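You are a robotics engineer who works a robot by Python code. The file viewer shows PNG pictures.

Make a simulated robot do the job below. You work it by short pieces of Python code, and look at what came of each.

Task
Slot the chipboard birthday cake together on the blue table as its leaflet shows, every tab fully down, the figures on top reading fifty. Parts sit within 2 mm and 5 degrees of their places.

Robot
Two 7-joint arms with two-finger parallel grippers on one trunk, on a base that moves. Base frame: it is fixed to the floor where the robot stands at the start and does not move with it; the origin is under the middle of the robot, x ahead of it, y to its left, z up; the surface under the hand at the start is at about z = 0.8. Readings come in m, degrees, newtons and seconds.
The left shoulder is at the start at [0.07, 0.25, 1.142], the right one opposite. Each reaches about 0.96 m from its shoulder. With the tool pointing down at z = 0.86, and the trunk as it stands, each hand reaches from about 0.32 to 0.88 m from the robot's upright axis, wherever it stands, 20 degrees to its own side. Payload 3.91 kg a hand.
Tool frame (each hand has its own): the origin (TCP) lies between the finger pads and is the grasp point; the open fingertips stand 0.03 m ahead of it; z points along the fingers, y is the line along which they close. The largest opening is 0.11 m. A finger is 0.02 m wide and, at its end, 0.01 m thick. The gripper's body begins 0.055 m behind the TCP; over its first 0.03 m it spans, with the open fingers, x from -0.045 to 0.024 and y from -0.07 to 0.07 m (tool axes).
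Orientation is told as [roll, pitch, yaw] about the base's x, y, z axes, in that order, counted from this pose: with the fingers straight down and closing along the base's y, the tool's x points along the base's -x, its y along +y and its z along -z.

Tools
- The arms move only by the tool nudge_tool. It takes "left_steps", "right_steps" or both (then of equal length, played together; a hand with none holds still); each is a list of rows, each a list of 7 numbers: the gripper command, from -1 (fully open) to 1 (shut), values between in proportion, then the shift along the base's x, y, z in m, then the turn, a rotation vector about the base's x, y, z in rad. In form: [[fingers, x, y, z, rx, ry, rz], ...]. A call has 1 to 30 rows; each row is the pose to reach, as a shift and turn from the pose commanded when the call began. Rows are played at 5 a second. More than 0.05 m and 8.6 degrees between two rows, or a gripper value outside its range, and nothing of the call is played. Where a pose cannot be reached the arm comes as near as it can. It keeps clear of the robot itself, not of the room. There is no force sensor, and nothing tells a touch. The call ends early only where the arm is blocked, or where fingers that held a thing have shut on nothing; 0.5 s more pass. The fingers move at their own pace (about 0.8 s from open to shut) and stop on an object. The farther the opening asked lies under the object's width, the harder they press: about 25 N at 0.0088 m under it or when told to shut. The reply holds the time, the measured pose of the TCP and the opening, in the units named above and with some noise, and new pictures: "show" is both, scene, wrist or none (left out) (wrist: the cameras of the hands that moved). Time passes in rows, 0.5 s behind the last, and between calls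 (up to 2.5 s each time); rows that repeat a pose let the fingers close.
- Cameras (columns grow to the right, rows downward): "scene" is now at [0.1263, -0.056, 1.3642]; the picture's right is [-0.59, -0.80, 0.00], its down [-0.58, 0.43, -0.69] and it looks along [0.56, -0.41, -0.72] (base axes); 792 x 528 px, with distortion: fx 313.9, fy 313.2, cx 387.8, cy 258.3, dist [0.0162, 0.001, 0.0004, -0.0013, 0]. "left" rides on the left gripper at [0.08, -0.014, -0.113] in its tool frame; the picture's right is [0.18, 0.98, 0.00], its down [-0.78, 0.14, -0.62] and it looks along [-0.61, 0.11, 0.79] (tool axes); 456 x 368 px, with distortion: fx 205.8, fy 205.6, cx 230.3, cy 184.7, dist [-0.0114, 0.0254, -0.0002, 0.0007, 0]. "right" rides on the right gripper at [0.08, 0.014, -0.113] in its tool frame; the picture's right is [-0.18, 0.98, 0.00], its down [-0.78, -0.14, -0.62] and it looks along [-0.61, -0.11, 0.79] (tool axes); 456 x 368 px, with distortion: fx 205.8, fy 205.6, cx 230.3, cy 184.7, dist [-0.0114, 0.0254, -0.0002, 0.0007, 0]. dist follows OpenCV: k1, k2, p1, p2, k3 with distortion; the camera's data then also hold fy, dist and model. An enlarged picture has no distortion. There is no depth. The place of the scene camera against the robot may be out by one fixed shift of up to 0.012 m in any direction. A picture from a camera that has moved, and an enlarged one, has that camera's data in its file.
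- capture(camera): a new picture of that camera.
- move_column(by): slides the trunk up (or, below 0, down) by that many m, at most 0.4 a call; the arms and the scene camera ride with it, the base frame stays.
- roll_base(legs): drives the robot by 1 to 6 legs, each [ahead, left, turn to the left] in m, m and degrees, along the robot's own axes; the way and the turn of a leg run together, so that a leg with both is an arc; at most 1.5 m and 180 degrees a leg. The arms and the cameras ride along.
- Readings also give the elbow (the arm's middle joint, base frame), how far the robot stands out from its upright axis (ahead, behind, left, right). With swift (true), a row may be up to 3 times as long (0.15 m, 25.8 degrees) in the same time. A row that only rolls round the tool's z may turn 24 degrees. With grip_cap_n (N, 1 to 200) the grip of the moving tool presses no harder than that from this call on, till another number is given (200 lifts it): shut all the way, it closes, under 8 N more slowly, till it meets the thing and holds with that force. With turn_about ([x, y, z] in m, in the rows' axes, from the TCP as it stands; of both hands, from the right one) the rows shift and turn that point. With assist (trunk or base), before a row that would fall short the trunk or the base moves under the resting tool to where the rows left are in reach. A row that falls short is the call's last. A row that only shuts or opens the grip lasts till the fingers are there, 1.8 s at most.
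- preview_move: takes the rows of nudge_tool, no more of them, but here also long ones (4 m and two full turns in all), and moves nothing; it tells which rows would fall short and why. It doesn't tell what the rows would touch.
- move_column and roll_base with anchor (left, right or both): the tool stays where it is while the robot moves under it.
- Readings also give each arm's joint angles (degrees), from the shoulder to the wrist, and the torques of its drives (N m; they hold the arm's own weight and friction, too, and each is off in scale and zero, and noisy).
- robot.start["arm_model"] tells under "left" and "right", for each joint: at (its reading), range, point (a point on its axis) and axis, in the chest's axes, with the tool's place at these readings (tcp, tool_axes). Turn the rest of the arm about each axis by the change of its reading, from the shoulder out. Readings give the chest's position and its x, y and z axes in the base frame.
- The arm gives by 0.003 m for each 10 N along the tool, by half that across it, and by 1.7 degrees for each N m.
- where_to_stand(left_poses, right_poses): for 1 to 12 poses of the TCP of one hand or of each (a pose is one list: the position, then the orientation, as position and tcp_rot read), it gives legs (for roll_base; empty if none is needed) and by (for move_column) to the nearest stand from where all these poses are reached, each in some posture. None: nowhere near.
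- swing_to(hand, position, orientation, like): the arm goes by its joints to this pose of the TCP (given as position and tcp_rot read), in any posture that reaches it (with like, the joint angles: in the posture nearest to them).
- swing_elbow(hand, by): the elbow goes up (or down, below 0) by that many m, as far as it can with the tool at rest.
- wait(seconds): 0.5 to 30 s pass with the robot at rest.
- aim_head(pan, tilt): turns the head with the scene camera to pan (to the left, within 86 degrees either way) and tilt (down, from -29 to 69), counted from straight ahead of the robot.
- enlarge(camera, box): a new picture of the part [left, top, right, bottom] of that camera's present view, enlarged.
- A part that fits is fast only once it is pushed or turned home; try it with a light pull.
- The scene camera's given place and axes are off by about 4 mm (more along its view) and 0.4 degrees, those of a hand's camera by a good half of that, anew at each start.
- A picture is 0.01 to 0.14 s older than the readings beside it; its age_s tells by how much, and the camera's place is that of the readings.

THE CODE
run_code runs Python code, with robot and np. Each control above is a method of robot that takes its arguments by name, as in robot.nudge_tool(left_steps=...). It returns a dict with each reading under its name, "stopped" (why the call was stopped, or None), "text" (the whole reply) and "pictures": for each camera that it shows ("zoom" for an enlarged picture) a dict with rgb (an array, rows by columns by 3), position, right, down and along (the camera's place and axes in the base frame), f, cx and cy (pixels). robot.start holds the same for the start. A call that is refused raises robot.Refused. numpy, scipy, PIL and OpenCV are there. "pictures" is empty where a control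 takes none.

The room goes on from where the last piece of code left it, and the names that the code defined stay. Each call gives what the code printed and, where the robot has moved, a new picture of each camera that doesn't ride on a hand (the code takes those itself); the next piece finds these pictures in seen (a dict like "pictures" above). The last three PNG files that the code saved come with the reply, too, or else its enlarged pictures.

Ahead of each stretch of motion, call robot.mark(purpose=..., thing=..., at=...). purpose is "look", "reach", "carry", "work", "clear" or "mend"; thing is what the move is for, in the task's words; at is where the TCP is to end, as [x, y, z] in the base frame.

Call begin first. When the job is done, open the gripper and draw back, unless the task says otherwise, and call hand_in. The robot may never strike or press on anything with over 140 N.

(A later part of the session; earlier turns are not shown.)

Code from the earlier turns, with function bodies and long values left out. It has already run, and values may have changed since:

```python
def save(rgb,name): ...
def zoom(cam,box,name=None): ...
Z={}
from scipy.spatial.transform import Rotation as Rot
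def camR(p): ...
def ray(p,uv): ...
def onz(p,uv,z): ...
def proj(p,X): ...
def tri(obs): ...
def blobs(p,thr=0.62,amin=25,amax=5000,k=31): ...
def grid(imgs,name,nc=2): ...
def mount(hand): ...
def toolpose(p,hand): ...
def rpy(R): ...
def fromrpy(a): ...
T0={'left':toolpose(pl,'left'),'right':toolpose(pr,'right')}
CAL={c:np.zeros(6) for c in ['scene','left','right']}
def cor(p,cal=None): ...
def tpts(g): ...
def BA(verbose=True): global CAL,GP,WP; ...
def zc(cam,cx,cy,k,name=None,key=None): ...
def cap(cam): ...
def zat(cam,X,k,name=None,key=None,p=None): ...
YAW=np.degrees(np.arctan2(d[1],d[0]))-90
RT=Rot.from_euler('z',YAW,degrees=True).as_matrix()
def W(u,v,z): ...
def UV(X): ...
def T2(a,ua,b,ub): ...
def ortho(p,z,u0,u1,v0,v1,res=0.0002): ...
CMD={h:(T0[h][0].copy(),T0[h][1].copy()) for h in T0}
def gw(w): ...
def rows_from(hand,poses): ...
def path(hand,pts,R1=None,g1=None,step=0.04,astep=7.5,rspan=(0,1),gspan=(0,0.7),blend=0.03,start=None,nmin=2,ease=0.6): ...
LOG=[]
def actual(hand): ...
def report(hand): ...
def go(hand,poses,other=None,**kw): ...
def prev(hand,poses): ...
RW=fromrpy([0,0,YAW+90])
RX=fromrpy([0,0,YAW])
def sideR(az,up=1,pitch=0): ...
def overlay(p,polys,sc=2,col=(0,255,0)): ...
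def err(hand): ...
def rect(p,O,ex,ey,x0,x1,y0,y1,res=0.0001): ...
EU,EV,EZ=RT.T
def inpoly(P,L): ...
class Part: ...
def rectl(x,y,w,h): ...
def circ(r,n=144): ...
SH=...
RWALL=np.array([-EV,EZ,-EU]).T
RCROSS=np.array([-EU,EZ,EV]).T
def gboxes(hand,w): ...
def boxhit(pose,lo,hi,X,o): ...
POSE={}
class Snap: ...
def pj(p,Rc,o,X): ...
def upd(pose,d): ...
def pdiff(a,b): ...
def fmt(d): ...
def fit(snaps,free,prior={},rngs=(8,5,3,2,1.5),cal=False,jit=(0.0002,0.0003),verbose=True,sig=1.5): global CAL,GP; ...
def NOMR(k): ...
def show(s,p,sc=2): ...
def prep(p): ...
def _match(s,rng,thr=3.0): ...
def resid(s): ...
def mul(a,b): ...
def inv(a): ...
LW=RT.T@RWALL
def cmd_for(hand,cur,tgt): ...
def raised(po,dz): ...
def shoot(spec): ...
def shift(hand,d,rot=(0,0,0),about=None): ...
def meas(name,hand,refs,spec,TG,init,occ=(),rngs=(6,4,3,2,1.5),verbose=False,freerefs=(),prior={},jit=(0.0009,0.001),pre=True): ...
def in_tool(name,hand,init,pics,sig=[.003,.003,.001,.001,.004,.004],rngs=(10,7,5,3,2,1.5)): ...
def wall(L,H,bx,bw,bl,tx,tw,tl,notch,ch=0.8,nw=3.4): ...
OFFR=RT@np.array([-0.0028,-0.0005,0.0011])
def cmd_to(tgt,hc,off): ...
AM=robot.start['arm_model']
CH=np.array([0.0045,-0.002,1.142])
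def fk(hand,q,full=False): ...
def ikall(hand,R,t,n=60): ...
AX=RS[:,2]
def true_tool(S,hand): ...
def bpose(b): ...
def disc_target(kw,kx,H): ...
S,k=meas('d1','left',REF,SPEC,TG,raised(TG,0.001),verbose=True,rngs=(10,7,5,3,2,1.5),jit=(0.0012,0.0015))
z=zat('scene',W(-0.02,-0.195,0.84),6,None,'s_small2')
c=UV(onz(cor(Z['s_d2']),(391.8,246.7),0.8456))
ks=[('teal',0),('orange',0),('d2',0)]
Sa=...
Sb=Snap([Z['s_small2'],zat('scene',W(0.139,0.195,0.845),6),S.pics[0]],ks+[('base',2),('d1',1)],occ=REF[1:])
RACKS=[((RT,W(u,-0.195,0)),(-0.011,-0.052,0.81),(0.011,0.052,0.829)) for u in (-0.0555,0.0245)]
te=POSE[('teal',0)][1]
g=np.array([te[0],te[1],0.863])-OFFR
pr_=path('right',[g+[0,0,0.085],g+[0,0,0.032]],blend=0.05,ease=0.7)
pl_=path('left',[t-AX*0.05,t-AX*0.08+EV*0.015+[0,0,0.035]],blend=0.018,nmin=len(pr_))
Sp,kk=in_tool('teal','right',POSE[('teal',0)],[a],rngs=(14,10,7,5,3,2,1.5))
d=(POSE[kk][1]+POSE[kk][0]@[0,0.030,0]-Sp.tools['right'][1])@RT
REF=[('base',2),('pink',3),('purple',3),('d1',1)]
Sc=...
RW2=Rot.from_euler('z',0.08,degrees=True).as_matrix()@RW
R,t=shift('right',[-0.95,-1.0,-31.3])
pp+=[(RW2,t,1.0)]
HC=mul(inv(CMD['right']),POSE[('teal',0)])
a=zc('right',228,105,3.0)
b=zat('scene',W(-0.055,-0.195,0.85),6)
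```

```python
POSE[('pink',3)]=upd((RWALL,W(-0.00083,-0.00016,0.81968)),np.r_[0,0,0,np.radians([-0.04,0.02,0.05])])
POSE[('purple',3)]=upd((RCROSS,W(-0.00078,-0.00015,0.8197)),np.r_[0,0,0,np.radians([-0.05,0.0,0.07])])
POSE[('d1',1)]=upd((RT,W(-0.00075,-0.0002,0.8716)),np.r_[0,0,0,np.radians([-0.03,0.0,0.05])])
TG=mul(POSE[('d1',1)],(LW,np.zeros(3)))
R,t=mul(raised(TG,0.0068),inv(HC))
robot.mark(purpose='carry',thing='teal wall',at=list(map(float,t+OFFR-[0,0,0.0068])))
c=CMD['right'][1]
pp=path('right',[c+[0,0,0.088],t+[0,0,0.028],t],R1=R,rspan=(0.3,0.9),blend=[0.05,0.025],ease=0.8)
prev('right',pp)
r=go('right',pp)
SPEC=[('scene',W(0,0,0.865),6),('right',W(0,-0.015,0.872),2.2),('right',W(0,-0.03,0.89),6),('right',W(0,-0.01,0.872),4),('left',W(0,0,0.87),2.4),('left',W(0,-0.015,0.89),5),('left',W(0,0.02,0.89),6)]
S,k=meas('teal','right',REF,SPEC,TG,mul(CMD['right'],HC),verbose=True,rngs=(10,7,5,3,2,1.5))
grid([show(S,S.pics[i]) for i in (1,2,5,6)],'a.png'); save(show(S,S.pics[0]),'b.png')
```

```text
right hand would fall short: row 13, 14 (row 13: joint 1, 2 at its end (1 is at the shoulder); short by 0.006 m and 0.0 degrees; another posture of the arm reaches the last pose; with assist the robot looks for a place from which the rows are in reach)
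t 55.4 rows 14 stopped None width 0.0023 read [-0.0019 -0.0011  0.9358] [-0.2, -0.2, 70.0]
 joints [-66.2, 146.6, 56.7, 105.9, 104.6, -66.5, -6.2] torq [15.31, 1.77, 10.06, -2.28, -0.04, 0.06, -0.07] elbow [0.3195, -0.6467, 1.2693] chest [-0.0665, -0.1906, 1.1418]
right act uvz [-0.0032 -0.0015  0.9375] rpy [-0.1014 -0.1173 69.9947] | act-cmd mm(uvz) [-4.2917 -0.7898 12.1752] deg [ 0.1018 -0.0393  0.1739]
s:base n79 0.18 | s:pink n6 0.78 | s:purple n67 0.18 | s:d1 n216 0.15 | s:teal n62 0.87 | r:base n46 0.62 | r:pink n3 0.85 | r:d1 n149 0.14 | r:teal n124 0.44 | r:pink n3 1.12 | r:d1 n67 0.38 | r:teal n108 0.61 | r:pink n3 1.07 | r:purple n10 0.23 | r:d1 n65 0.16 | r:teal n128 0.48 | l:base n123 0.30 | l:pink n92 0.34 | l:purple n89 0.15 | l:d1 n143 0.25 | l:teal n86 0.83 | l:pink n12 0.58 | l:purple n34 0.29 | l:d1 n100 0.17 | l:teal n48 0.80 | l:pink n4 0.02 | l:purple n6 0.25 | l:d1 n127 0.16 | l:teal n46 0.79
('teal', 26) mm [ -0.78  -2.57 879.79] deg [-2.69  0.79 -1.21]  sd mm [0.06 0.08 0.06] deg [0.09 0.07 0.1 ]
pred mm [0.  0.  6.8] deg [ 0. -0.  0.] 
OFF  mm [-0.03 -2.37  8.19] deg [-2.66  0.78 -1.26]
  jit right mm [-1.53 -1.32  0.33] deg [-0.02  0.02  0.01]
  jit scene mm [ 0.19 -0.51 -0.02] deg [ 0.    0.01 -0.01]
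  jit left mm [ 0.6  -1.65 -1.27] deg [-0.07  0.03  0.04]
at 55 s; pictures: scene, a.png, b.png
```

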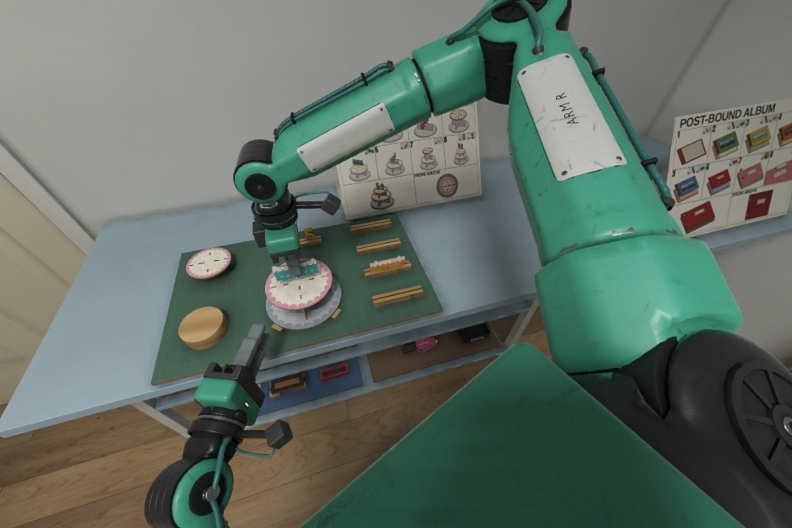

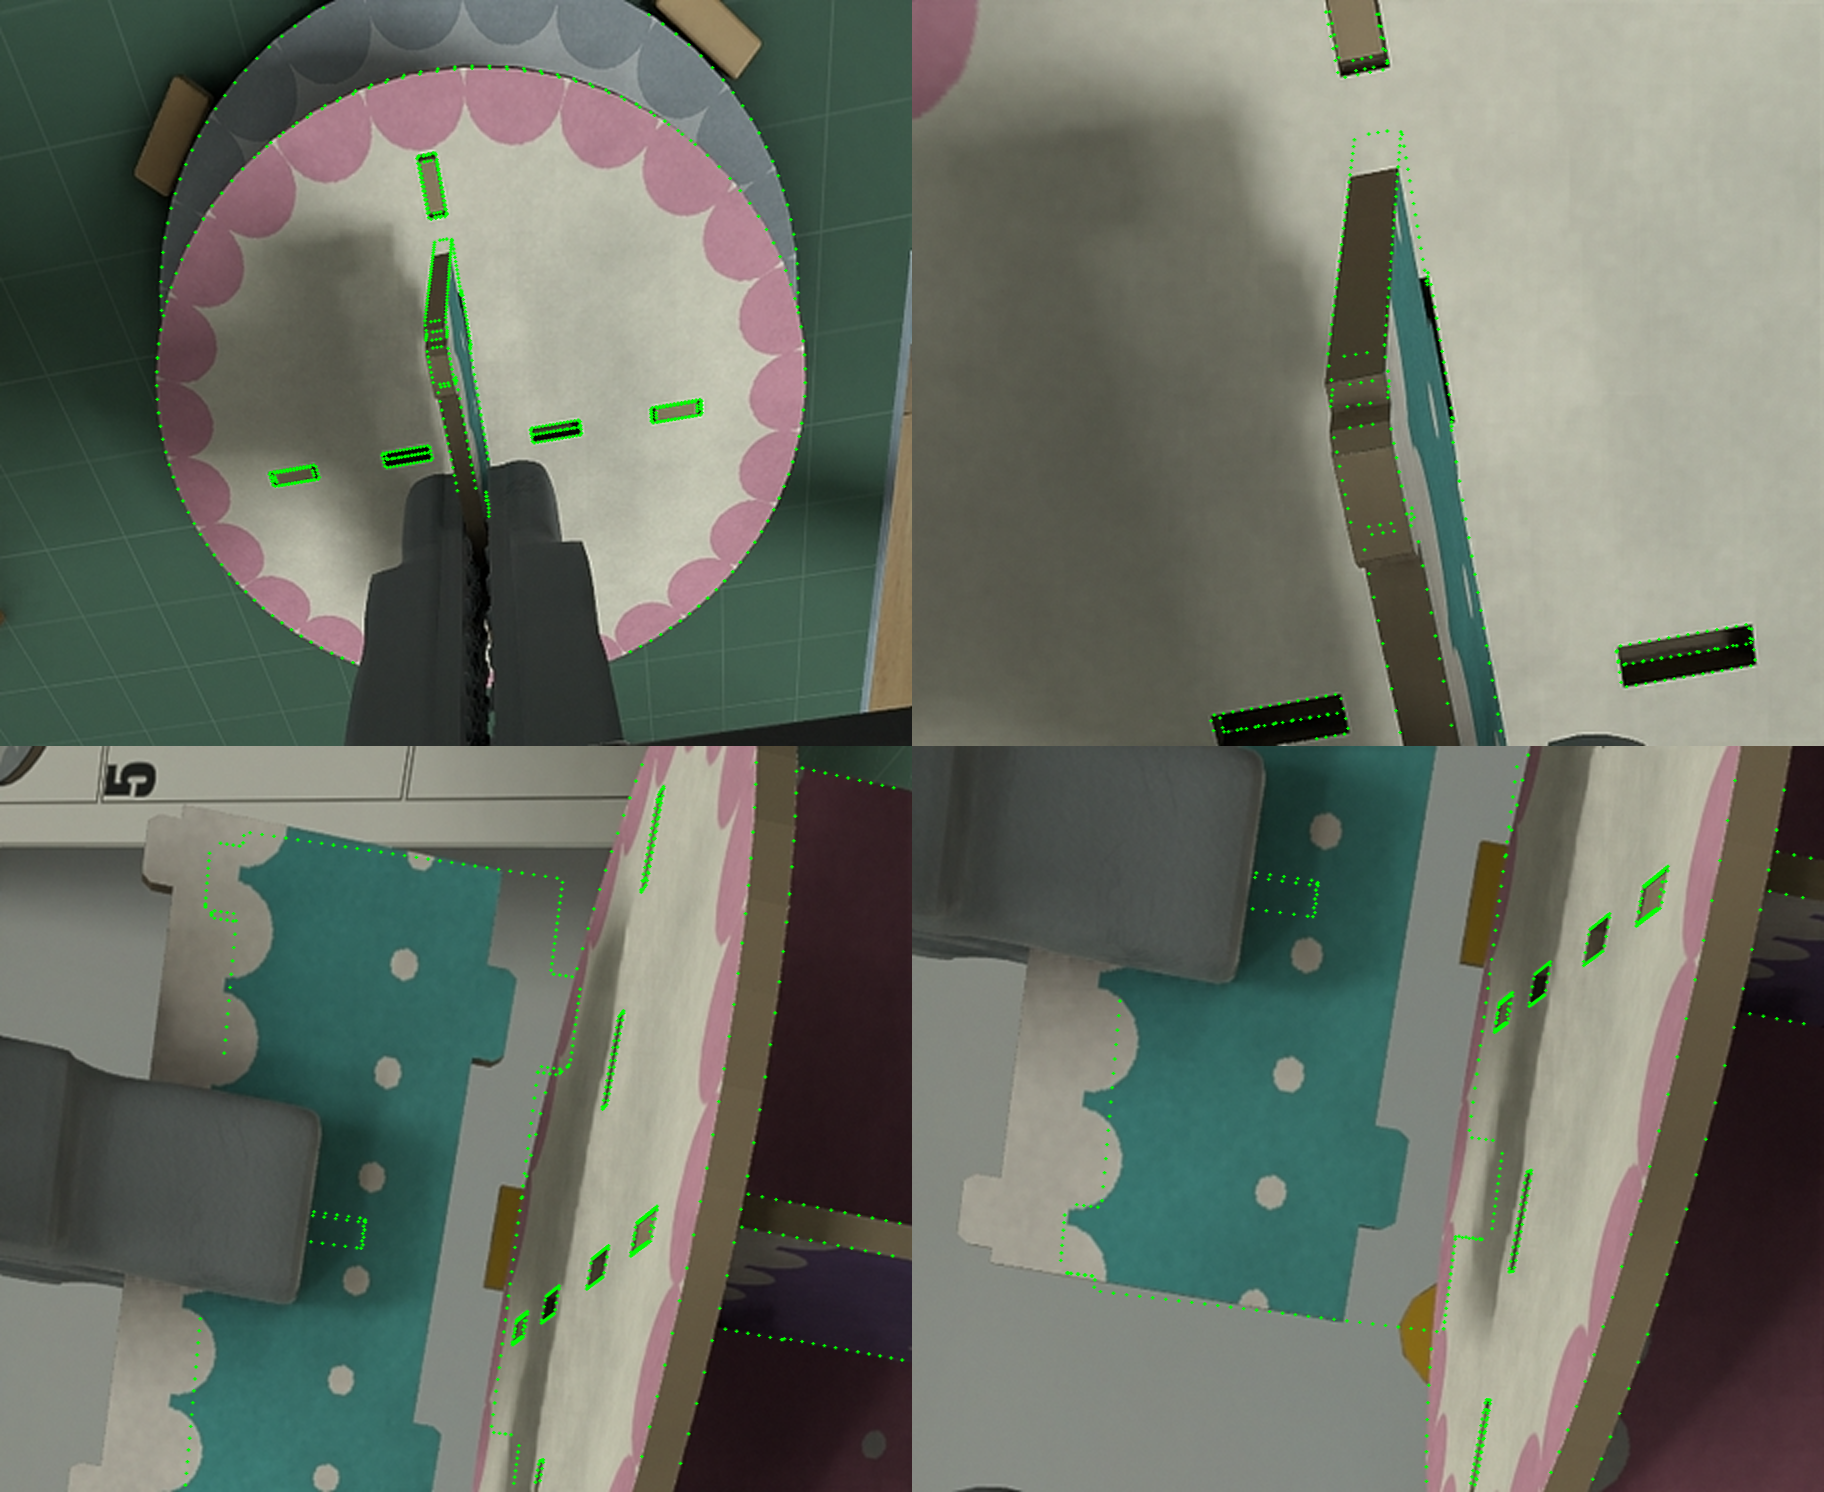

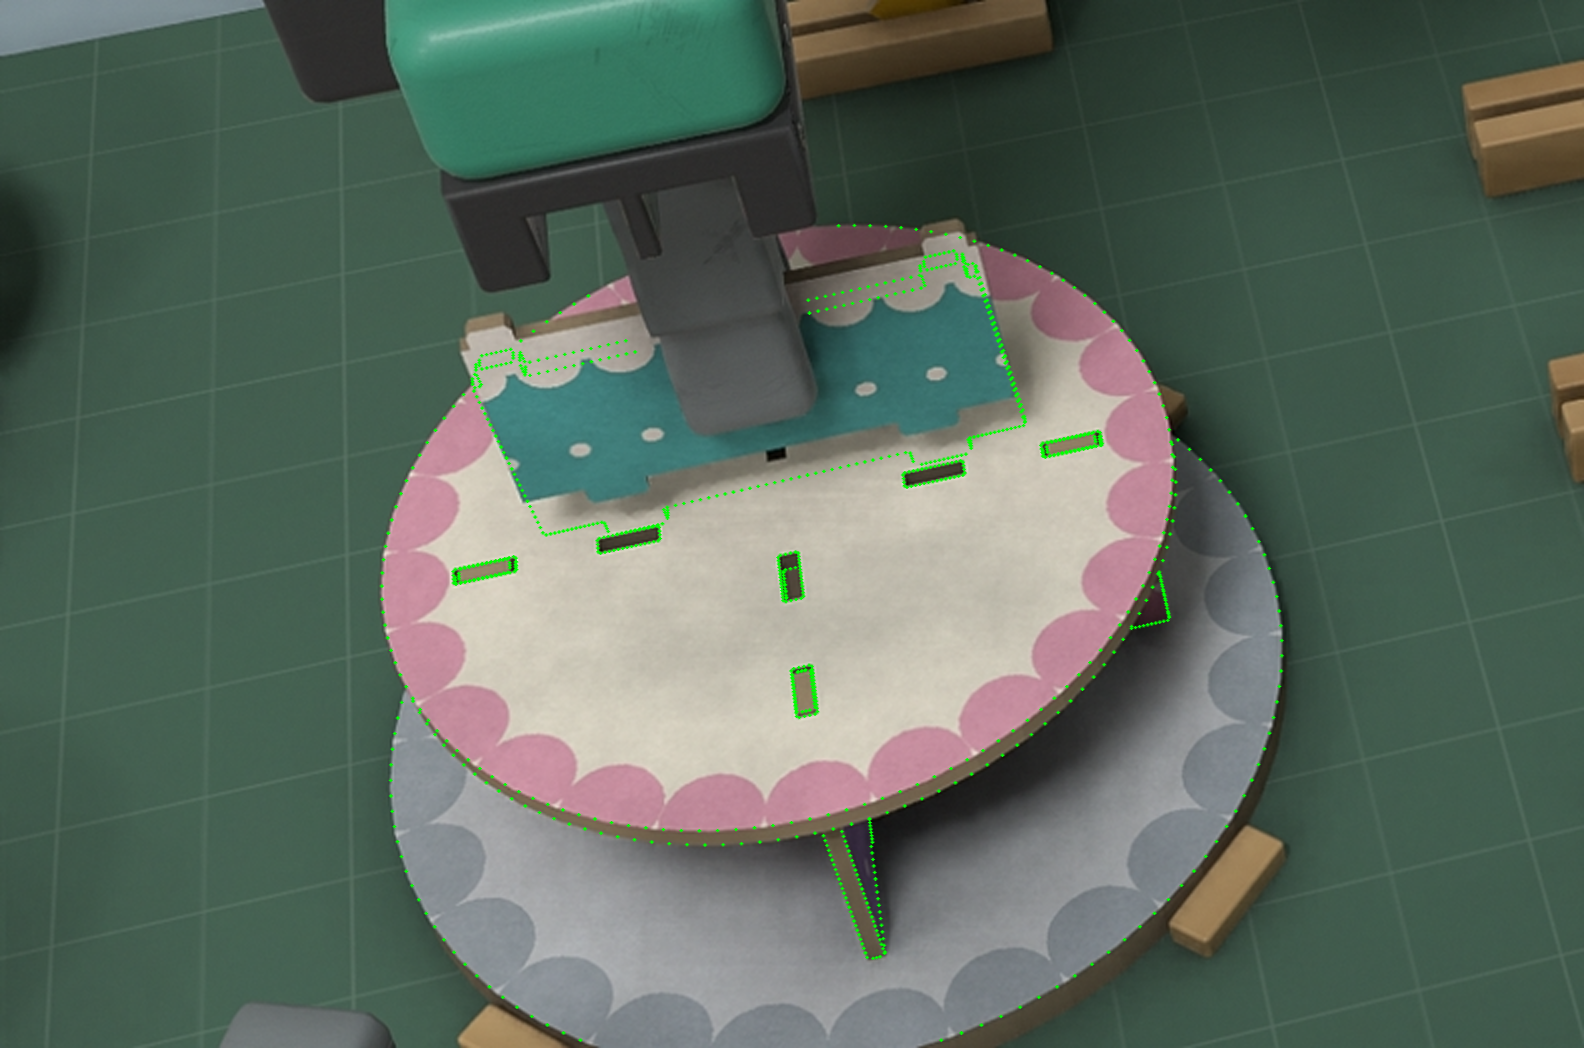

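```python
print(r['text'])
POSE[k]=raised(TG,0.0175); fit([S],[k],rngs=(12,8,5,3,2,1.5),jit=(0.0009,0.001),sig=1.0); print('OFF',fmt(pdiff(POSE[k],TG)))
from scipy.optimize import minimize
def margin(hand,R,t,q0,ch):
    global CH
    CH=np.array(ch); rg=np.array(AM[hand]['range'])
    def eq(x):
        a,b=fk(hand,x[:7]*50); return np.r_[(b-t)*3,Rot.from_matrix(a@R.T).as_rotvec()]
    s=minimize(lambda x:-x[7],np.r_[np.array(q0)/50,0],constraints=[{'type':'eq','fun':eq},{'type':'ineq','fun':lambda x:np.r_[x[:7]-rg[:,0]/50,rg[:,1]/50-x[:7]]-x[7]}],method='SLSQP',bounds=[((a-70)/50,(a+70)/50) for a in q0[:6]]+[(-4,4),(-1,1)])
    return (round(s.x[7]*50,1) if np.abs(eq(s.x)).max()<1e-3 else None),np.round(s.x[:7]*50)
q0=r['right_joint angles']; ch=np.array(r['chest position'])
for dz in (0,-0.05,-0.1,-0.15):
  for dv in (0,):
    print('dz',dz,'dv',dv)
    for nm,R_,t_ in [('teal',RW,W(0,0,0.917)),('orange',RX,W(0.015,0,0.917)),('rack',RW,W(0.025,-0.18,0.863)),('top',RW,W(0,0.016,0.99)),('fig',RW,W(0.17,0.035,0.87)),('d2',RW,W(0.139,0.195,0.865))]:
        print('  ',nm,*margin('right',R_,t_,q0,ch+[0,0,dz]+dv*EV))
```

```text
t: 55.4
left_position: [0.3844, -0.2263, 0.9045]
left_tcp_rot: [-90.0, -0.2, 47.8]
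left_gripper_width: 0.0182
left_joint angles: [-13.5, -4.7, -26.5, 128.3, -149.4, 35.1, -126.6]
left_joint torques: [4.82, -6.78, -1.5, 10.6, 0.33, -0.49, 0.11]
left_elbow: [-0.0742, 0.0195, 0.7517]
right_position: [0.4914, -0.349, 0.9358]
right_tcp_rot: [-0.2, -0.2, 70.0]
right_gripper_width: 0.0023
right_joint angles: [-66.2, 146.6, 56.7, 105.9, 104.6, -66.5, -6.2]
right_joint torques: [15.31, 1.77, 10.06, -2.28, -0.04, 0.06, -0.07]
right_elbow: [0.3195, -0.6467, 1.2693]
right hand out of reach, approached as far as the arm can: row 13 (row 13: joint 1, 2 at its end (1 is at the shoulder); short by 0.006 m and 0.0 degrees)
right joints allow a turn about the tool's z of: [170.0, -160.0]
trunk travel left (down, up): [-0.578, 0.362]
robot x, y, heading: [-0.0715, -0.1922, -0.0]
stands out: [0.622, 0.29, 0.313, 0.54]
chest position: [-0.0665, -0.1906, 1.1418]
chest axes: [[1.0, 0.001, -0.0027], [-0.001, 1.0, 0.0008], [0.0027, -0.0008, 1.0]]
head pan, tilt: [-36.4, 46.1]
s:base n79 0.23 | s:pink n6 0.78 | s:purple n67 0.18 | s:d1 n233 0.13 | s:teal n163 0.19 | r:base n46 0.59 | r:pink n3 0.79 | r:d1 n148 0.17 | r:teal n126 0.31 | r:pink n3 1.04 | r:d1 n75 0.39 | r:teal n146 0.31 | r:pink n3 1.00 | r:purple n10 0.32 | r:d1 n67 0.15 | r:teal n153 0.22 | l:base n123 0.46 | l:pink n92 0.22 | l:purple n89 0.14 | l:d1 n172 0.29 | l:teal n140 0.30 | l:pink n12 0.27 | l:purple n34 0.31 | l:d1 n121 0.16 | l:teal n154 0.29 | l:pink n5 0.03 | l:purple n6 0.23 | l:d1 n150 0.16 | l:teal n78 0.13
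('teal', 26) mm [ -1.61  -1.98 888.97] deg [-0.09 -0.08  0.21]  sd mm [0.04 0.04 0.03] deg [0.04 0.05 0.06]
OFF mm [-0.86 -1.78 17.37] deg [-0.06 -0.08  0.16]
dz 0 dv 0
   teal -1.1 [-67. 148.  54. 105. 105. -63.  -7.]
   orange -1.4 [-67. 148.  53. 102. 106. -63.  81.]
   rack 11.4 [-55. 136.  25. 111. 105. -48. -24.]
   top 0.2 [-66. 147.  64. 103. 108. -74.  -7.]
   fig -13.3 [-79. 160.  53.  64. 116. -66. -34.]
   d2 -30.5 [-97. 178.  88.  42.  88. -83. -30.]
dz -0.05 dv 0
   teal 1.1 [-65. 146.  59. 105. 107. -70.  -8.]
   orange 0.8 [-65. 146.  59. 102. 108. -70.  80.]
   rack 15.5 [-50. 131.  30. 112. 106. -56. -25.]
   top 1.3 [-65. 146.  69. 102. 110. -81.  -8.]
   fig -11.2 [-77. 158.  59.  66. 113. -72. -33.]
   d2 -29.7 [-93. 177.  90.  44.  88. -88. -29.]
dz -0.1 dv 0
   teal 2.6 [-63. 144.  64. 104. 109. -76.  -9.]
   orange 2.3 [-64. 145.  64. 101. 110. -77.  79.]
   rack 18.9 [-47. 128.  35. 112. 108. -65. -26.]
   top 1.8 [-64. 145.  76. 100. 111. -88.  -8.]
   fig -9.7 [-76. 157.  65.  66. 111. -78. -32.]
   d2 -29.5 [-89. 176.  90.  45.  91. -91. -28.]
dz -0.15 dv 0
   teal 3.6 [-62. 143.  71. 102. 111. -83.  -9.]
   orange 3.2 [-63. 144.  70. 100. 111. -84.  79.]
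   rack 21.2 [-45. 126.  41. 111. 110. -73. -27.]
   top 1.5 [-64. 145.  83.  96. 112. -95.  -8.]
   fig -8.8 [-75. 156.  71.  65. 108. -85. -32.]
   d2 -30.0 [-85. 177.  90.  44.  93. -94. -29.]
at 55 s; pictures: none, as the robot has not moved
```

```python
ql=[90,15,-73,80,-78,100,-92]
RL=fromrpy([0,0,YAW])
for du,dv in [(0,0.2),(0.06,0.2),(0.06,0.15),(0.09,0.2),(0.09,0.25)]:
    c_=ch+du*EU+dv*EV; print('du',du,'dv',dv)
    for nm,R_,t_ in [('teal',RW,W(0,0,0.917)),('orange',RX,W(0.015,0,0.917)),('rack',RW,W(0.025,-0.18,0.863)),('top',RW,W(0,0.016,0.99)),('fig',RW,W(0.172,0.035,0.87))]:
        print('  ',nm,*margin('right',R_,t_,q0,c_))
    for nm,R_,t_ in [('d2',RL,W(0.139,0.195,0.865)),('d2top',RL,W(0,0,0.935))]:
        print('  L',nm,*margin('left',R_,t_,ql,c_))
```

```text
du 0 dv 0.2
   teal 19.5 [-47. 128.  27. 117. 104. -57. -23.]
   orange 18.5 [-47. 128.  28. 114. 105. -57.  64.]
   rack 34.7 [-31. 112.   1. 109. 101. -55. -48.]
   top 22.3 [-44. 125.  37. 117. 108. -69. -24.]
   fig 1.5 [-64. 145.  29.  80. 126. -53. -49.]
  L d2 None [  87.  -34. -143.   10.  -40.   78. -160.]
  L d2top -11.5 [  87.  -34.  -90.   42.  -92.   90. -124.]
du 0.06 dv 0.2
   teal 16.6 [-49. 119.  35. 127.  95. -65. -14.]
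   orange 19.1 [-47. 122.  31. 125.  97. -61.  74.]
   rack 25.0 [-29.  80.  20. 119.  78. -86. -44.]
   top 17.1 [-49. 117.  48. 127. 102. -77. -14.]
   fig 5.8 [-60. 141.  29.  93. 117. -51. -38.]
  L d2 7.6 [  81.  -15.  -90.   46.  -98.   86. -138.]
  L d2top -5.4 [  87.  -28.  -90.   61.  -93.   90. -111.]
du 0.06 dv 0.15
   teal 16.0 [-50. 131.  34. 126.  99. -57.  -9.]
   orange 15.6 [-50. 131.  34. 123. 100. -57.  79.]
   rack 22.9 [-43.  97.  25. 121.  85. -72. -34.]
   top 18.7 [-47. 128.  45. 125. 106. -69. -10.]
   fig 2.1 [-64. 145.  34.  91. 116. -53. -33.]
  L d2 14.1 [  81.   -9.  -90.   52.  -98.   86. -139.]
  L d2top 2.3 [  87.  -21.  -90.   69.  -93.   90. -110.]
du 0.09 dv 0.2
   teal 11.6 [-54. 114.  42. 132.  91. -70.  -9.]
   orange 14.1 [-48. 119.  33. 130.  94. -64.  78.]
   rack 20.1 [-46.  79.  36. 124.  78. -86. -43.]
   top 12.1 [-48. 115.  49. 132. 101. -77. -10.]
   fig 7.7 [-58. 139.  28. 100. 113. -50. -33.]
  L d2 12.0 [  81.  -11.  -90.   57.  -99.   87. -132.]
  L d2top -3.5 [  87.  -26.  -90.   68.  -93.   90. -106.]
du 0.09 dv 0.25
   teal 10.9 [-49. 103.  38. 133.  89. -75. -17.]
   orange 13.4 [-39. 110.  25. 131.  92. -68.  71.]
   rack -4.4 [-70.  77.  59. 121.  80. -82. -51.]
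   top 11.0 [-44. 105.  46. 133.  99. -83. -16.]
   fig 11.6 [-54. 135.  23. 101. 114. -49. -38.]
  L d2 5.2 [  80.  -18.  -90.   51.  -99.   87. -131.]
  L d2top -11.5 [  87.  -35.  -90.   58.  -93.   90. -108.]
at 55 s; pictures: none, as the robot has not moved
```

```python
for du,dv in [(0.09,0.15),(0.10,0.14),(0.11,0.15)]:
    c_=ch+du*EU+dv*EV; print('du',du,'dv',dv)
    for nm,R_,t_ in [('teal',RW,W(0,0,0.917)),('orange',RX,W(0.015,0,0.917)),('rack',RW,W(0.025,-0.18,0.863)),('rackup',RW,W(0.025,-0.15,0.98)),('top',RW,W(0,0.016,0.99)),('fig',RW,W(0.172,0.035,0.875))]:
        print('  ',nm,*margin('right',R_,t_,q0,c_))
    for nm,R_,t_ in [('d2',RL,W(0.139,0.195,0.865)),('d2top',RL,W(0,0,0.935))]:
        print('  L',nm,*margin('left',R_,t_,ql,c_))
print(robot.where_to_stand(left_poses=[[*map(float,g),*map(float,rpy(RL))] for g in (W(0.139,0.195,0.865)-0.1*EU-0.145*EV,W(0,0,0.935)-0.1*EU-0.145*EV)])['text'])
```

```text
du 0.09 dv 0.15
   teal 13.5 [-53. 128.  38. 131.  95. -61.  -3.]
   orange 15.9 [-50. 130.  34. 128.  98. -58.  84.]
   rack 17.9 [-29.  91.  13. 126.  81. -77. -32.]
   rackup 15.4 [-38.  94.  41. 129.  94. -90. -29.]
   top 14.4 [-52. 125.  52. 130. 103. -73.  -5.]
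   fig 4.1 [-62. 143.  35.  97. 112. -53. -28.]
  L d2 18.2 [  81.   -5.  -90.   62.  -98.   87. -133.]
  L d2top 3.9 [  87.  -19.  -90.   76.  -93.   90. -105.]
du 0.1 dv 0.14
   teal 12.4 [-54. 129.  40. 132.  94. -61.  -0.]
   orange 14.8 [-51. 131.  36. 129.  97. -58.  87.]
   rack 15.9 [-39.  91.  22. 128.  80. -76. -30.]
   rackup 13.5 [-39.  95.  41. 130.  95. -89. -26.]
   top 13.4 [-52. 126.  53. 131. 104. -72.  -2.]
   fig 3.7 [-62. 143.  36.  99. 111. -53. -26.]
  L d2 20.6 [  81.   -2.  -90.   66.  -98.   87. -132.]
  L d2top 5.8 [  87.  -17.  -90.   80.  -93.   90. -103.]
du 0.11 dv 0.15
   teal 10.3 [-56. 125.  43. 134.  92. -64.   0.]
   orange 12.7 [-52. 128.  38. 131.  95. -60.  88.]
   rack 14.6 [-25.  81.  14. 129.  76. -86. -33.]
   rackup 12.1 [-35.  91.  40. 132.  94. -92. -27.]
   top 11.2 [-51. 125.  52. 133. 103. -73.  -2.]
   fig 5.0 [-61. 142.  35. 101. 110. -52. -25.]
  L d2 20.6 [  81.   -2.  -90.   68.  -99.   87. -130.]
  L d2top 4.8 [  87.  -18.  -90.   80.  -93.   91. -102.]
legs: [[0.0, 0.0, -15.0]]
by: 0.0
at 55 s; pictures: scene
```

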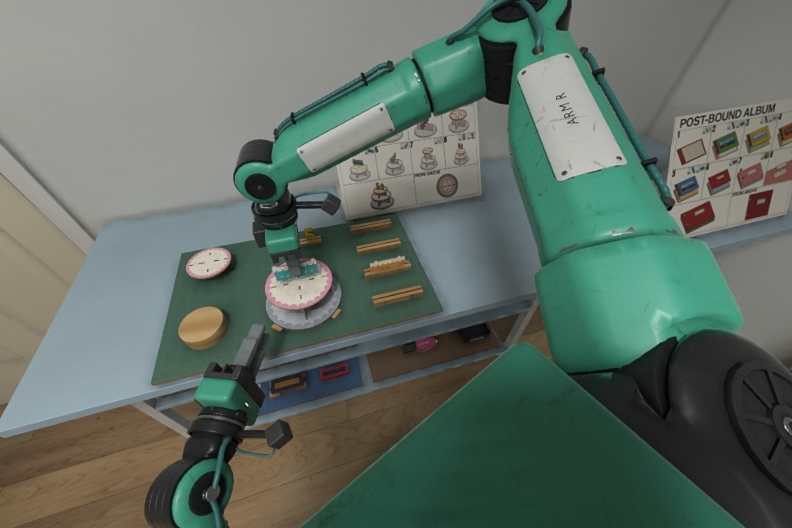

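```python
bp=np.array([*r['robot x, y, heading'][:2],0])
for hd in (20,25,30):
    Q=Rot.from_euler('z',-hd,degrees=True).as_matrix(); print('heading',hd)
    for nm,R_,t_ in [('teal',RW,W(0,0,0.917)),('orange',RX,W(0.015,0,0.917)),('rack',RW,W(0.025,-0.18,0.863)),('top',RW,W(0,0.016,0.99)),('fig',RW,W(0.172,0.035,0.875)),('d2',RW,W(0.139,0.195,0.865))]:
        print('  ',nm,*margin('right',Q@R_,Q@(t_-bp)+bp,q0,ch))
k2=('teal',-1); POSE[k2]=POSE[k]
S_=Snap([p for p in S.pics if p['cam']!='left'],[('d1',1),k2],tools=S.tools,occ=REF[:3]); S_.jit={c:S.jit[c].copy() for c in S_.jit}
fit([S_],[k2],rngs=(3,2,1.5),jit=(0.0009,0.001),sig=1.0); print('OFF',fmt(pdiff(POSE[k2],TG)))
```

```text
heading 20
   teal 20.9 [-45. 126.  26. 120. 102. -57.  -1.]
   orange 20.7 [-45. 126.  26. 118. 103. -57.  86.]
   rack 21.5 [-45.  80.  34. 123.  78. -85. -23.]
   top 23.5 [-42. 123.  37. 119. 107. -70.  -2.]
   fig 7.2 [-59. 140.  22.  86. 125. -51. -32.]
   d2 -5.9 [-72. 153.  39.  72. 123. -58. -22.]
heading 25
   teal 20.3 [-46. 111.  32. 124.  94. -69.   1.]
   orange 22.7 [-43. 113.  28. 121.  96. -67.  89.]
   rack None [-106.   77.   90.  152.   90.  -69.   -4.]
   top 21.6 [-44. 110.  43. 122. 101. -80.   1.]
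   fig 12.9 [-53. 134.  15.  90. 124. -49. -31.]
   d2 -1.0 [-67. 148.  32.  78. 125. -54. -21.]
heading 30
   teal 17.4 [-36.  99.  26. 127.  89. -77.   1.]
   orange 19.7 [-24. 108.   9. 124.  94. -67.  89.]
   rack None [-105.   77.   90.  169.   89.  -62.   12.]
   top 18.5 [-36. 100.  37. 125.  98. -86.   2.]
   fig 19.5 [-46. 127.   9.  93. 121. -49. -30.]
   d2 3.9 [-62. 143.  24.  83. 127. -51. -21.]
s:d1 n321 0.16 | s:teal n164 0.12 | r:d1 n243 0.20 | r:teal n127 0.31 | r:d1 n109 0.36 | r:teal n148 0.24 | r:d1 n156 0.28 | r:teal n151 0.15
('teal', -1) mm [ -1.57  -1.93 888.98] deg [-0.13 -0.13  0.21]  sd mm [0.05 0.05 0.1 ] deg [0.08 0.06 0.06]
OFF mm [-0.82 -1.73 17.38] deg [-0.1  -0.13  0.16]
at 55 s; pictures: none, as the robot has not moved
```

```python
for hd,du,dv in [(35,-0.06,0.0),(30,-0.04,0.06),(35,-0.05,0.03),(40,-0.08,0.0)]:
    Q=Rot.from_euler('z',-hd,degrees=True).as_matrix(); nb=bp+du*EU+dv*EV; print('heading',hd,du,dv,'cam',UV(nb+Q.T@[0.127,-0.056,0]),'left tcp',UV(nb+Q.T@(np.array(r['left_position'])-bp)))
    for nm,R_,t_ in [('teal',RW,W(0,0,0.917)),('orange',RX,W(0.015,0,0.917)),('rack',RW,W(0.025,-0.18,0.863)),('top',RW,W(0,0.016,0.99)),('fig',RW,W(0.172,0.035,0.875)),('d2',RW,W(0.139,0.195,0.865))]:
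        print('  ',nm,*margin('right',Q@R_,Q@(t_-nb)+bp,[-40,120,25,110,105,-60,0],ch))
```

```text
heading 35 -0.06 0.0 cam [-0.5258  0.0238  0.    ] left tcp [-0.3563  0.3064  0.9045]
   teal 24.6 [-35.  84.  33. 119.  84. -90.  -9.]
   orange 27.1 [  5. 101. -19. 117.  94. -73.  79.]
   rack 15.2 [ -51.   55.   56.  117.   71. -100.  -38.]
   top 25.5 [ 13.  95. -11. 118.  96. -89.  -7.]
   fig 21.3 [-45. 125.  -0.  83. 130. -50. -42.]
   d2 5.6 [-60. 141.  13.  75. 140. -50. -35.]
heading 30 -0.04 0.06 cam [-0.5     0.0732  0.    ] left tcp [-0.3064  0.34    0.9045]
   teal 20.7 [-31.  80.  31. 123.  82. -94. -12.]
   orange 23.2 [ 14. 100. -27. 121.  92. -74.  77.]
   rack 14.9 [ -51.   54.   57.  118.   71. -100.  -44.]
   top 21.4 [ -3. 126. -16. 123. 114. -58. -19.]
   fig 23.2 [-43. 124.   2.  88. 124. -50. -40.]
   d2 7.5 [-59. 140.  16.  82. 131. -49. -30.]
heading 35 -0.05 0.03 cam [-0.5158  0.0538  0.    ] left tcp [-0.3463  0.3364  0.9045]
   teal 20.9 [-45.  78.  45. 123.  82. -94. -11.]
   orange 24.0 [ 29. 102. -43. 120.  93. -73.  78.]
   rack 13.6 [ -52.   50.   60.  118.   70. -101.  -43.]
   top 15.2 [ -51.   83.   60.  122.   91. -100.   -8.]
   fig 27.7 [-38. 118.  -0.  87. 120. -53. -38.]
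   d2 9.3 [-57. 138.  11.  81. 135. -48. -32.]
heading 40 -0.08 0.0 cam [-0.5526  0.0338  0.    ] left tcp [-0.4083  0.3302  0.9045]
   teal 18.9 [-47.  74.  49. 118.  81. -96. -14.]
   orange 28.5 [  2. 119. -32. 116. 108. -53.  71.]
   rack 10.1 [-56.  50.  64. 114.  71. -99. -43.]
   top 13.4 [ -53.   80.   63.  117.   89. -102.  -11.]
   fig 29.8 [-36. 112.  -0.  82. 118. -58. -39.]
   d2 9.1 [-57. 138.   4.  74. 145. -48. -40.]
at 55 s; pictures: none, as the robot has not moved
```

```python
robot.mark(purpose='mend',thing='teal wall',at=list(map(float,r['right_position'])))
b0=r['robot x, y, heading']; p_before=POSE[k]
r=robot.roll_base(legs=[[0.0,0.073,30.0]],anchor='right'); LOG.append(r)
print(r['text'])
b1=r['robot x, y, heading']
CMD['left']=mul(mul(bpose(b1),inv(bpose(b0))),CMD['left']); report('left'); Ra,ta=report('right')
init=mul((Ra,ta),mul(inv(true_tool(S,'right')),p_before))
SPEC=[('scene',W(0,0,0.865),6),('right',W(0,-0.015,0.872),2.2),('right',W(0,-0.03,0.89),6),('right',W(0,-0.01,0.872),4)]
S,k=meas('teal','right',REF,SPEC,TG,init,verbose=True,rngs=(10,7,5,3,2,1.5))
grid([show(S,S.pics[i]) for i in (1,2)],'a.png'); save(show(S,S.pics[0]),'b.png')
```

```text
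t: 60.1
left_position: [0.3199, 0.0768, 0.9048]
left_tcp_rot: [-89.9, -0.2, 78.1]
left_gripper_width: 0.0182
left_joint angles: [-13.4, -4.6, -26.4, 128.2, -149.2, 35.1, -126.5]
left_joint torques: [4.6, -6.81, -1.35, 10.94, 0.28, -0.42, 0.08]
left_elbow: [-0.1991, 0.0593, 0.7506]
right_position: [0.4928, -0.3446, 0.9353]
right_tcp_rot: [0.0, -0.1, 70.5]
right_gripper_width: 0.0023
right_joint angles: [-41.6, 82.2, 42.8, 124.4, 85.5, -94.1, -11.0]
right_joint torques: [4.35, 14.83, 10.12, 0.34, -0.13, 0.09, -0.05]
right_elbow: [0.2846, -0.6513, 1.1032]
trunk travel left (down, up): [-0.577, 0.363]
robot x, y, heading: [-0.0868, -0.1207, 30.5]
stands out: [0.482, 0.29, 0.312, 0.725]
chest position: [-0.0867, -0.1214, 1.1416]
chest axes: [[0.862, 0.507, -0.0013], [-0.507, 0.862, 0.002], [0.0021, -0.0011, 1.0]]
head pan, tilt: [-36.4, 46.1]
left act uvz [-0.3101  0.3376  0.9044] rpy [-90.0366  -0.1668  78.1374] | act-cmd mm(uvz) [-2.6592  0.4592 -0.6673] deg [ 0.0963  0.3499 -0.0211]
right act uvz [-0.0035  0.0039  0.9358] rpy [-0.1112 -0.014  70.464 ] | act-cmd mm(uvz) [-4.5929  4.5736 10.5333] deg [-0.0013 -0.0493  0.6432]
s:base n102 0.27 | s:pink n11 0.41 | s:purple n63 0.16 | s:d1 n236 0.15 | s:teal n171 0.23 | r:base n41 0.64 | r:pink n3 0.95 | r:d1 n141 0.13 | r:teal n131 0.24 | r:pink n5 1.42 | r:d1 n71 0.35 | r:teal n140 0.29 | r:pink n3 1.11 | r:purple n10 0.15 | r:d1 n68 0.16 | r:teal n148 0.21
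('teal', 27) mm [ -2.06   3.43 888.05] deg [-0.36 -0.04  0.7 ]  sd mm [0.06 0.07 0.1 ] deg [0.09 0.06 0.08]
pred mm [-2.47  4.52 16.83] deg [-0.19 -0.12  0.62] 
OFF  mm [-1.31  3.63 16.45] deg [-0.33 -0.04  0.65]
  jit right mm [-1.44 -0.73  0.01] deg [-0.01  0.05  0.01]
  jit scene mm [-0.37  3.35 -3.71] deg [-0.09  0.04  0.02]
at 60 s; pictures: scene, a.png, b.png
```

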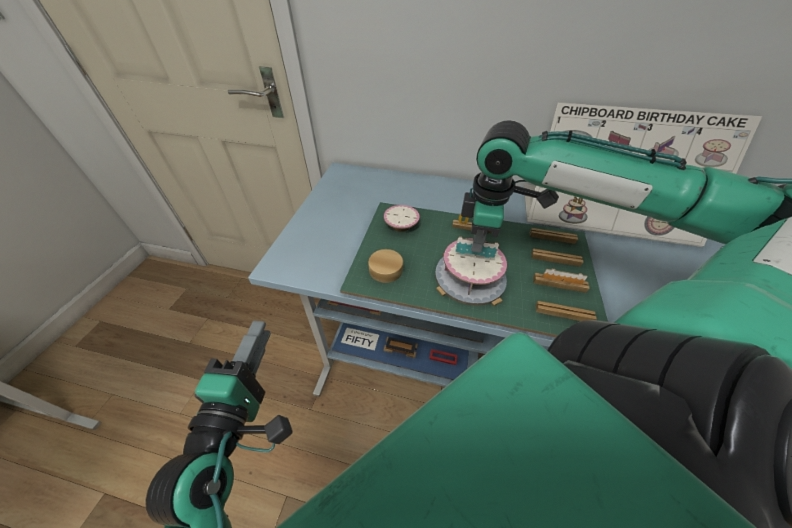

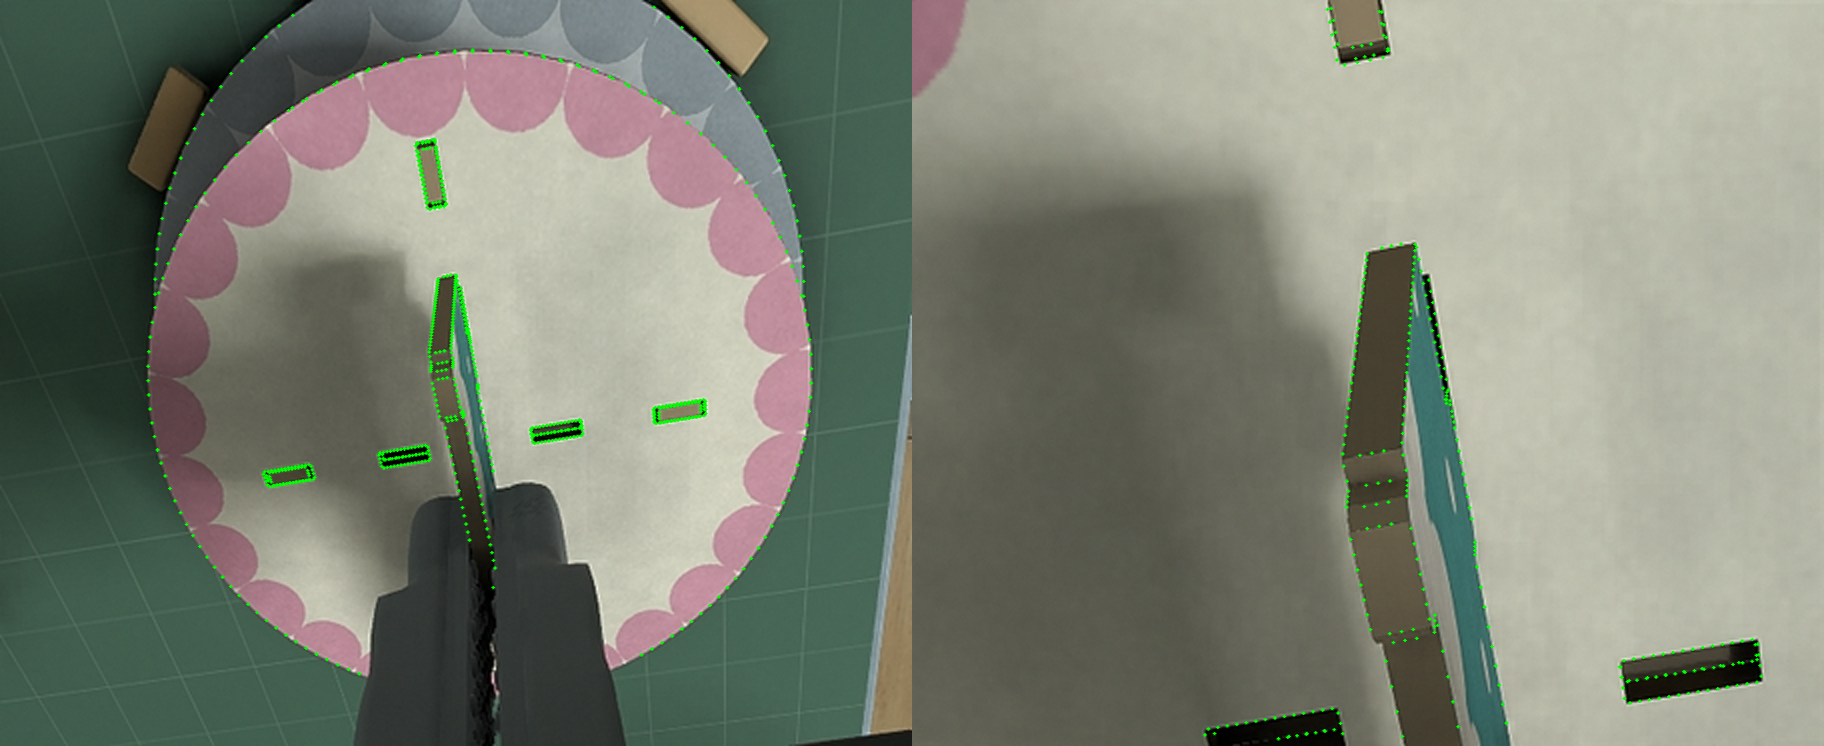

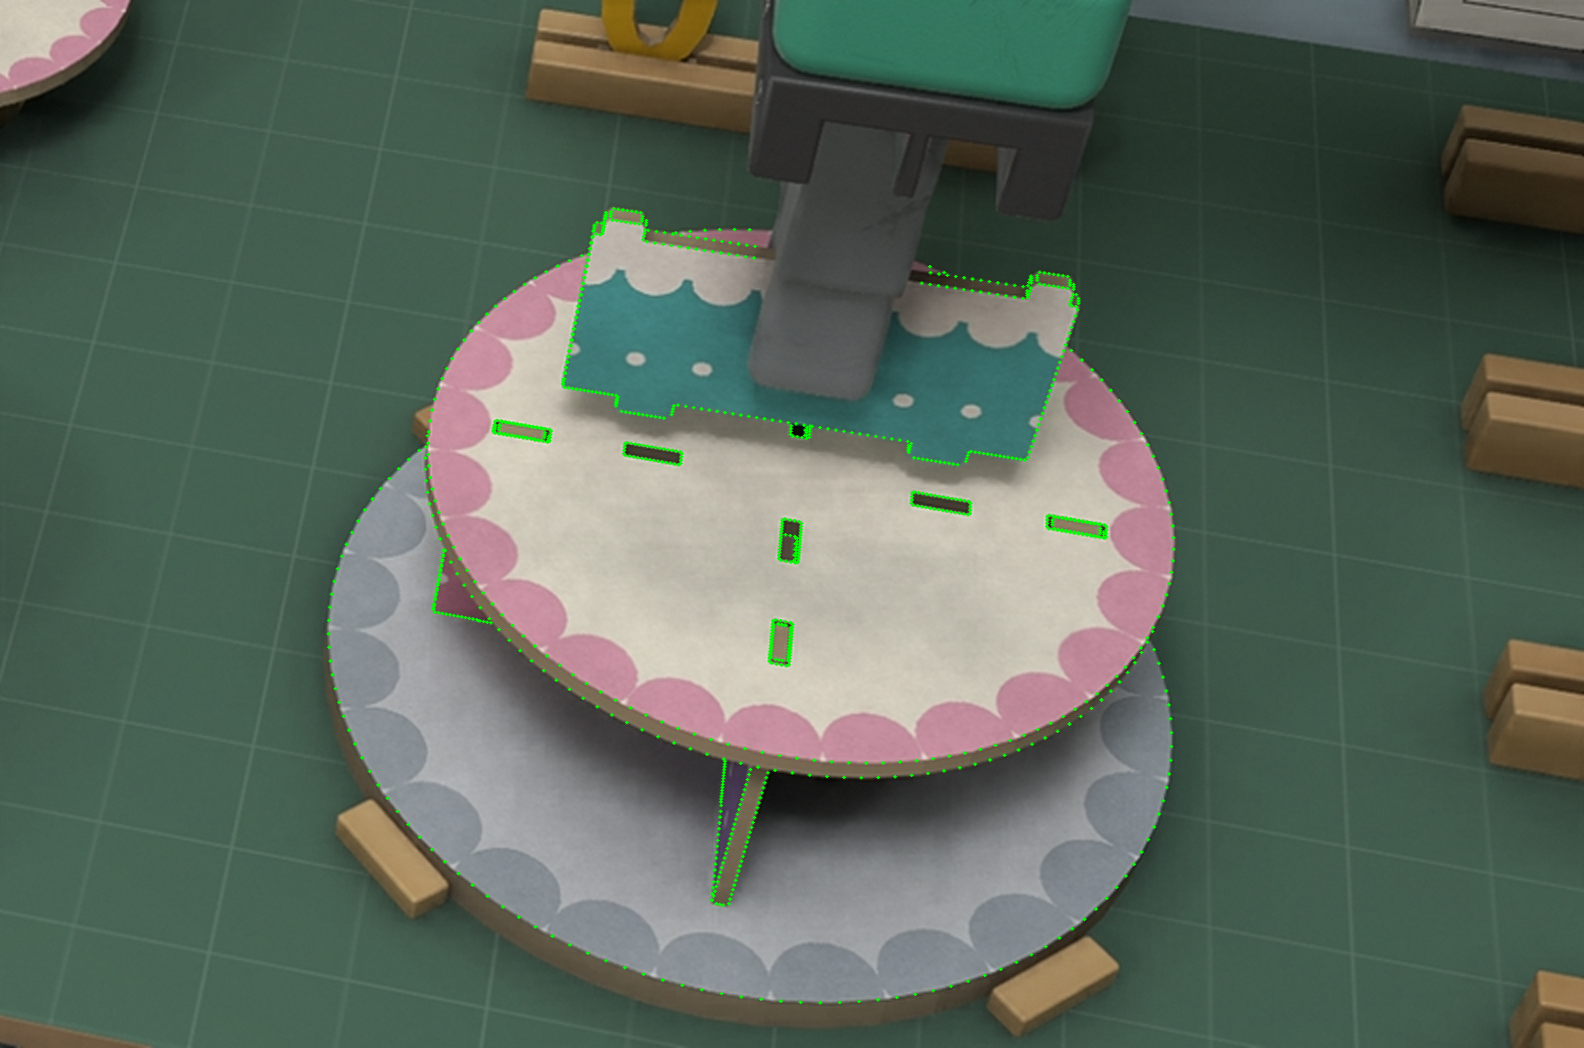

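```python
CAL['scene0']=CAL['scene'].copy()
for z in Z.values():
    if z['cam']=='scene': z['cam']='scene0'
Sc=Snap(shoot([('scene',W(0,0,0.865),6),('scene',W(0.139,0.195,0.845),6),('scene',W(0.025,-0.195,0.84),6)]),REF+[k,('d2',0),('orange',0)]); Sc.boxes=RACKS
CAL['scene']=CAL['scene']+S.jit['scene']
fit([Sc],[],rngs=(6,4,2,1.5),jit=(0.003,0.001),sig=1.0); print(fmt(Sc.jit['scene']))
CAL['scene']=CAL['scene']+Sc.jit['scene']; S.jit['scene']=np.zeros(6); print(fmt(CAL['scene']-CAL['scene0']))
fit([S],[k],rngs=(3,2,1.5),jit=(0.0009,0.001),sig=1.0); print('OFF',fmt(pdiff(POSE[k],TG)))
_go=go
def go(hand,poses,other=None,**kw):
    args={hand+'_steps':rows_from(hand,poses)}
    if other is not None: args[('left' if hand=='right' else 'right')+'_steps']=rows_from('left' if hand=='right' else 'right',other)
    t=robot.preview_move(**args)['text']
    if 'every row is in reach' not in t: raise RuntimeError('not moved: '+t)
    r=_go(hand,poses,other,**kw)
    if 'out of reach' in r['text']: print(r['text'])
    return r
CMD['right']=true_tool(S,'right'); OFFR=np.zeros(3)
HC=mul(inv(CMD['right']),POSE[k]); print(HC)
R,t=mul(raised(TG,0.0056),inv(HC))
robot.mark(purpose='carry',thing='teal wall',at=list(map(float,t-[0,0,0.0056])))
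r=go('right',path('right',[t],R1=R,nmin=3))
S,k=meas('teal','right',REF,SPEC,TG,mul(CMD['right'],HC),verbose=True,rngs=(10,7,5,3,2,1.5))
grid([show(S,S.pics[i]) for i in (1,2)],'a.png')
```

```text
s:base n100 0.46 | s:pink n11 0.09 | s:purple n63 0.14 | s:d1 n234 0.16 | s:teal n169 0.15 | s:d2 n27 0.17 | s:base n5 0.17 | s:d1 n54 0.32 | s:teal n52 0.38 | s:d2 n232 0.08 | s:base n23 0.15 | s:d1 n38 0.10 | s:teal n6 0.26 | s:orange n195 0.12
mm [0.17 0.91 0.15] deg [ 0.07 -0.01 -0.04]
mm [-0.2   4.25 -3.57] deg [-0.02  0.03 -0.03]
s:base n101 0.22 | s:pink n11 0.25 | s:purple n63 0.17 | s:d1 n234 0.11 | s:teal n169 0.20 | r:base n41 0.65 | r:pink n3 0.95 | r:d1 n141 0.13 | r:teal n131 0.25 | r:pink n5 1.42 | r:d1 n71 0.34 | r:teal n140 0.29 | r:pink n3 1.11 | r:purple n10 0.15 | r:d1 n68 0.15 | r:teal n148 0.21
('teal', 27) mm [ -2.06   3.42 888.05] deg [-0.37 -0.05  0.7 ]  sd mm [0.06 0.07 0.1 ] deg [0.09 0.06 0.08]
OFF mm [-1.31  3.62 16.45] deg [-0.34 -0.05  0.65]
(array([[ 1.    , -0.0071, -0.0004],
       [ 0.0004, -0.0004,  1.    ],
       [-0.0071, -1.    , -0.0004]]), array([-0.0003, -0.0002,  0.0474]))
t 61.6 rows 3 stopped None width 0.0023 read [ 0.0003 -0.0003  0.9245] [0.1, -0.4, 70.0]
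 joints [-41.9, 81.3, 41.9, 124.2, 84.4, -92.9, -11.4] torq [4.24, 14.59, 9.57, 0.36, 0.05, 0.07, -0.04] elbow [0.2812, -0.6533, 1.0969] chest [-0.0864, -0.1213, 1.1416]
right act uvz [-0.0009 -0.0003  0.9241] rpy [ 0.0686 -0.4264 69.9497] | act-cmd mm(uvz) [ 0.1214  0.5267 -0.4852] deg [0.0516 0.0914 0.1085]
s:base n104 0.18 | s:pink n11 0.28 | s:purple n63 0.14 | s:d1 n211 0.13 | s:teal n102 0.24 | r:base n39 0.75 | r:pink n3 0.72 | r:d1 n112 0.16 | r:teal n117 0.37 | r:pink n3 0.20 | r:d1 n26 0.83 | r:teal n147 0.53 | r:pink n3 0.42 | r:purple n10 0.25 | r:d1 n18 0.38 | r:teal n144 0.32
('teal', 28) mm [ -0.69   0.83 874.34] deg [-0.1   0.17  0.24]  sd mm [0.06 0.07 0.11] deg [0.09 0.06 0.08]
pred mm [0.  0.  5.6] deg [ 0. -0. -0.] 
OFF  mm [0.06 1.03 2.74] deg [-0.07  0.17  0.19]
  jit right mm [-0.07  0.02 -0.63] deg [-0.02  0.05  0.  ]
  jit scene mm [ 0.05  0.08 -0.9 ] deg [ 0.   -0.01  0.02]
at 62 s; pictures: scene, a.png
```

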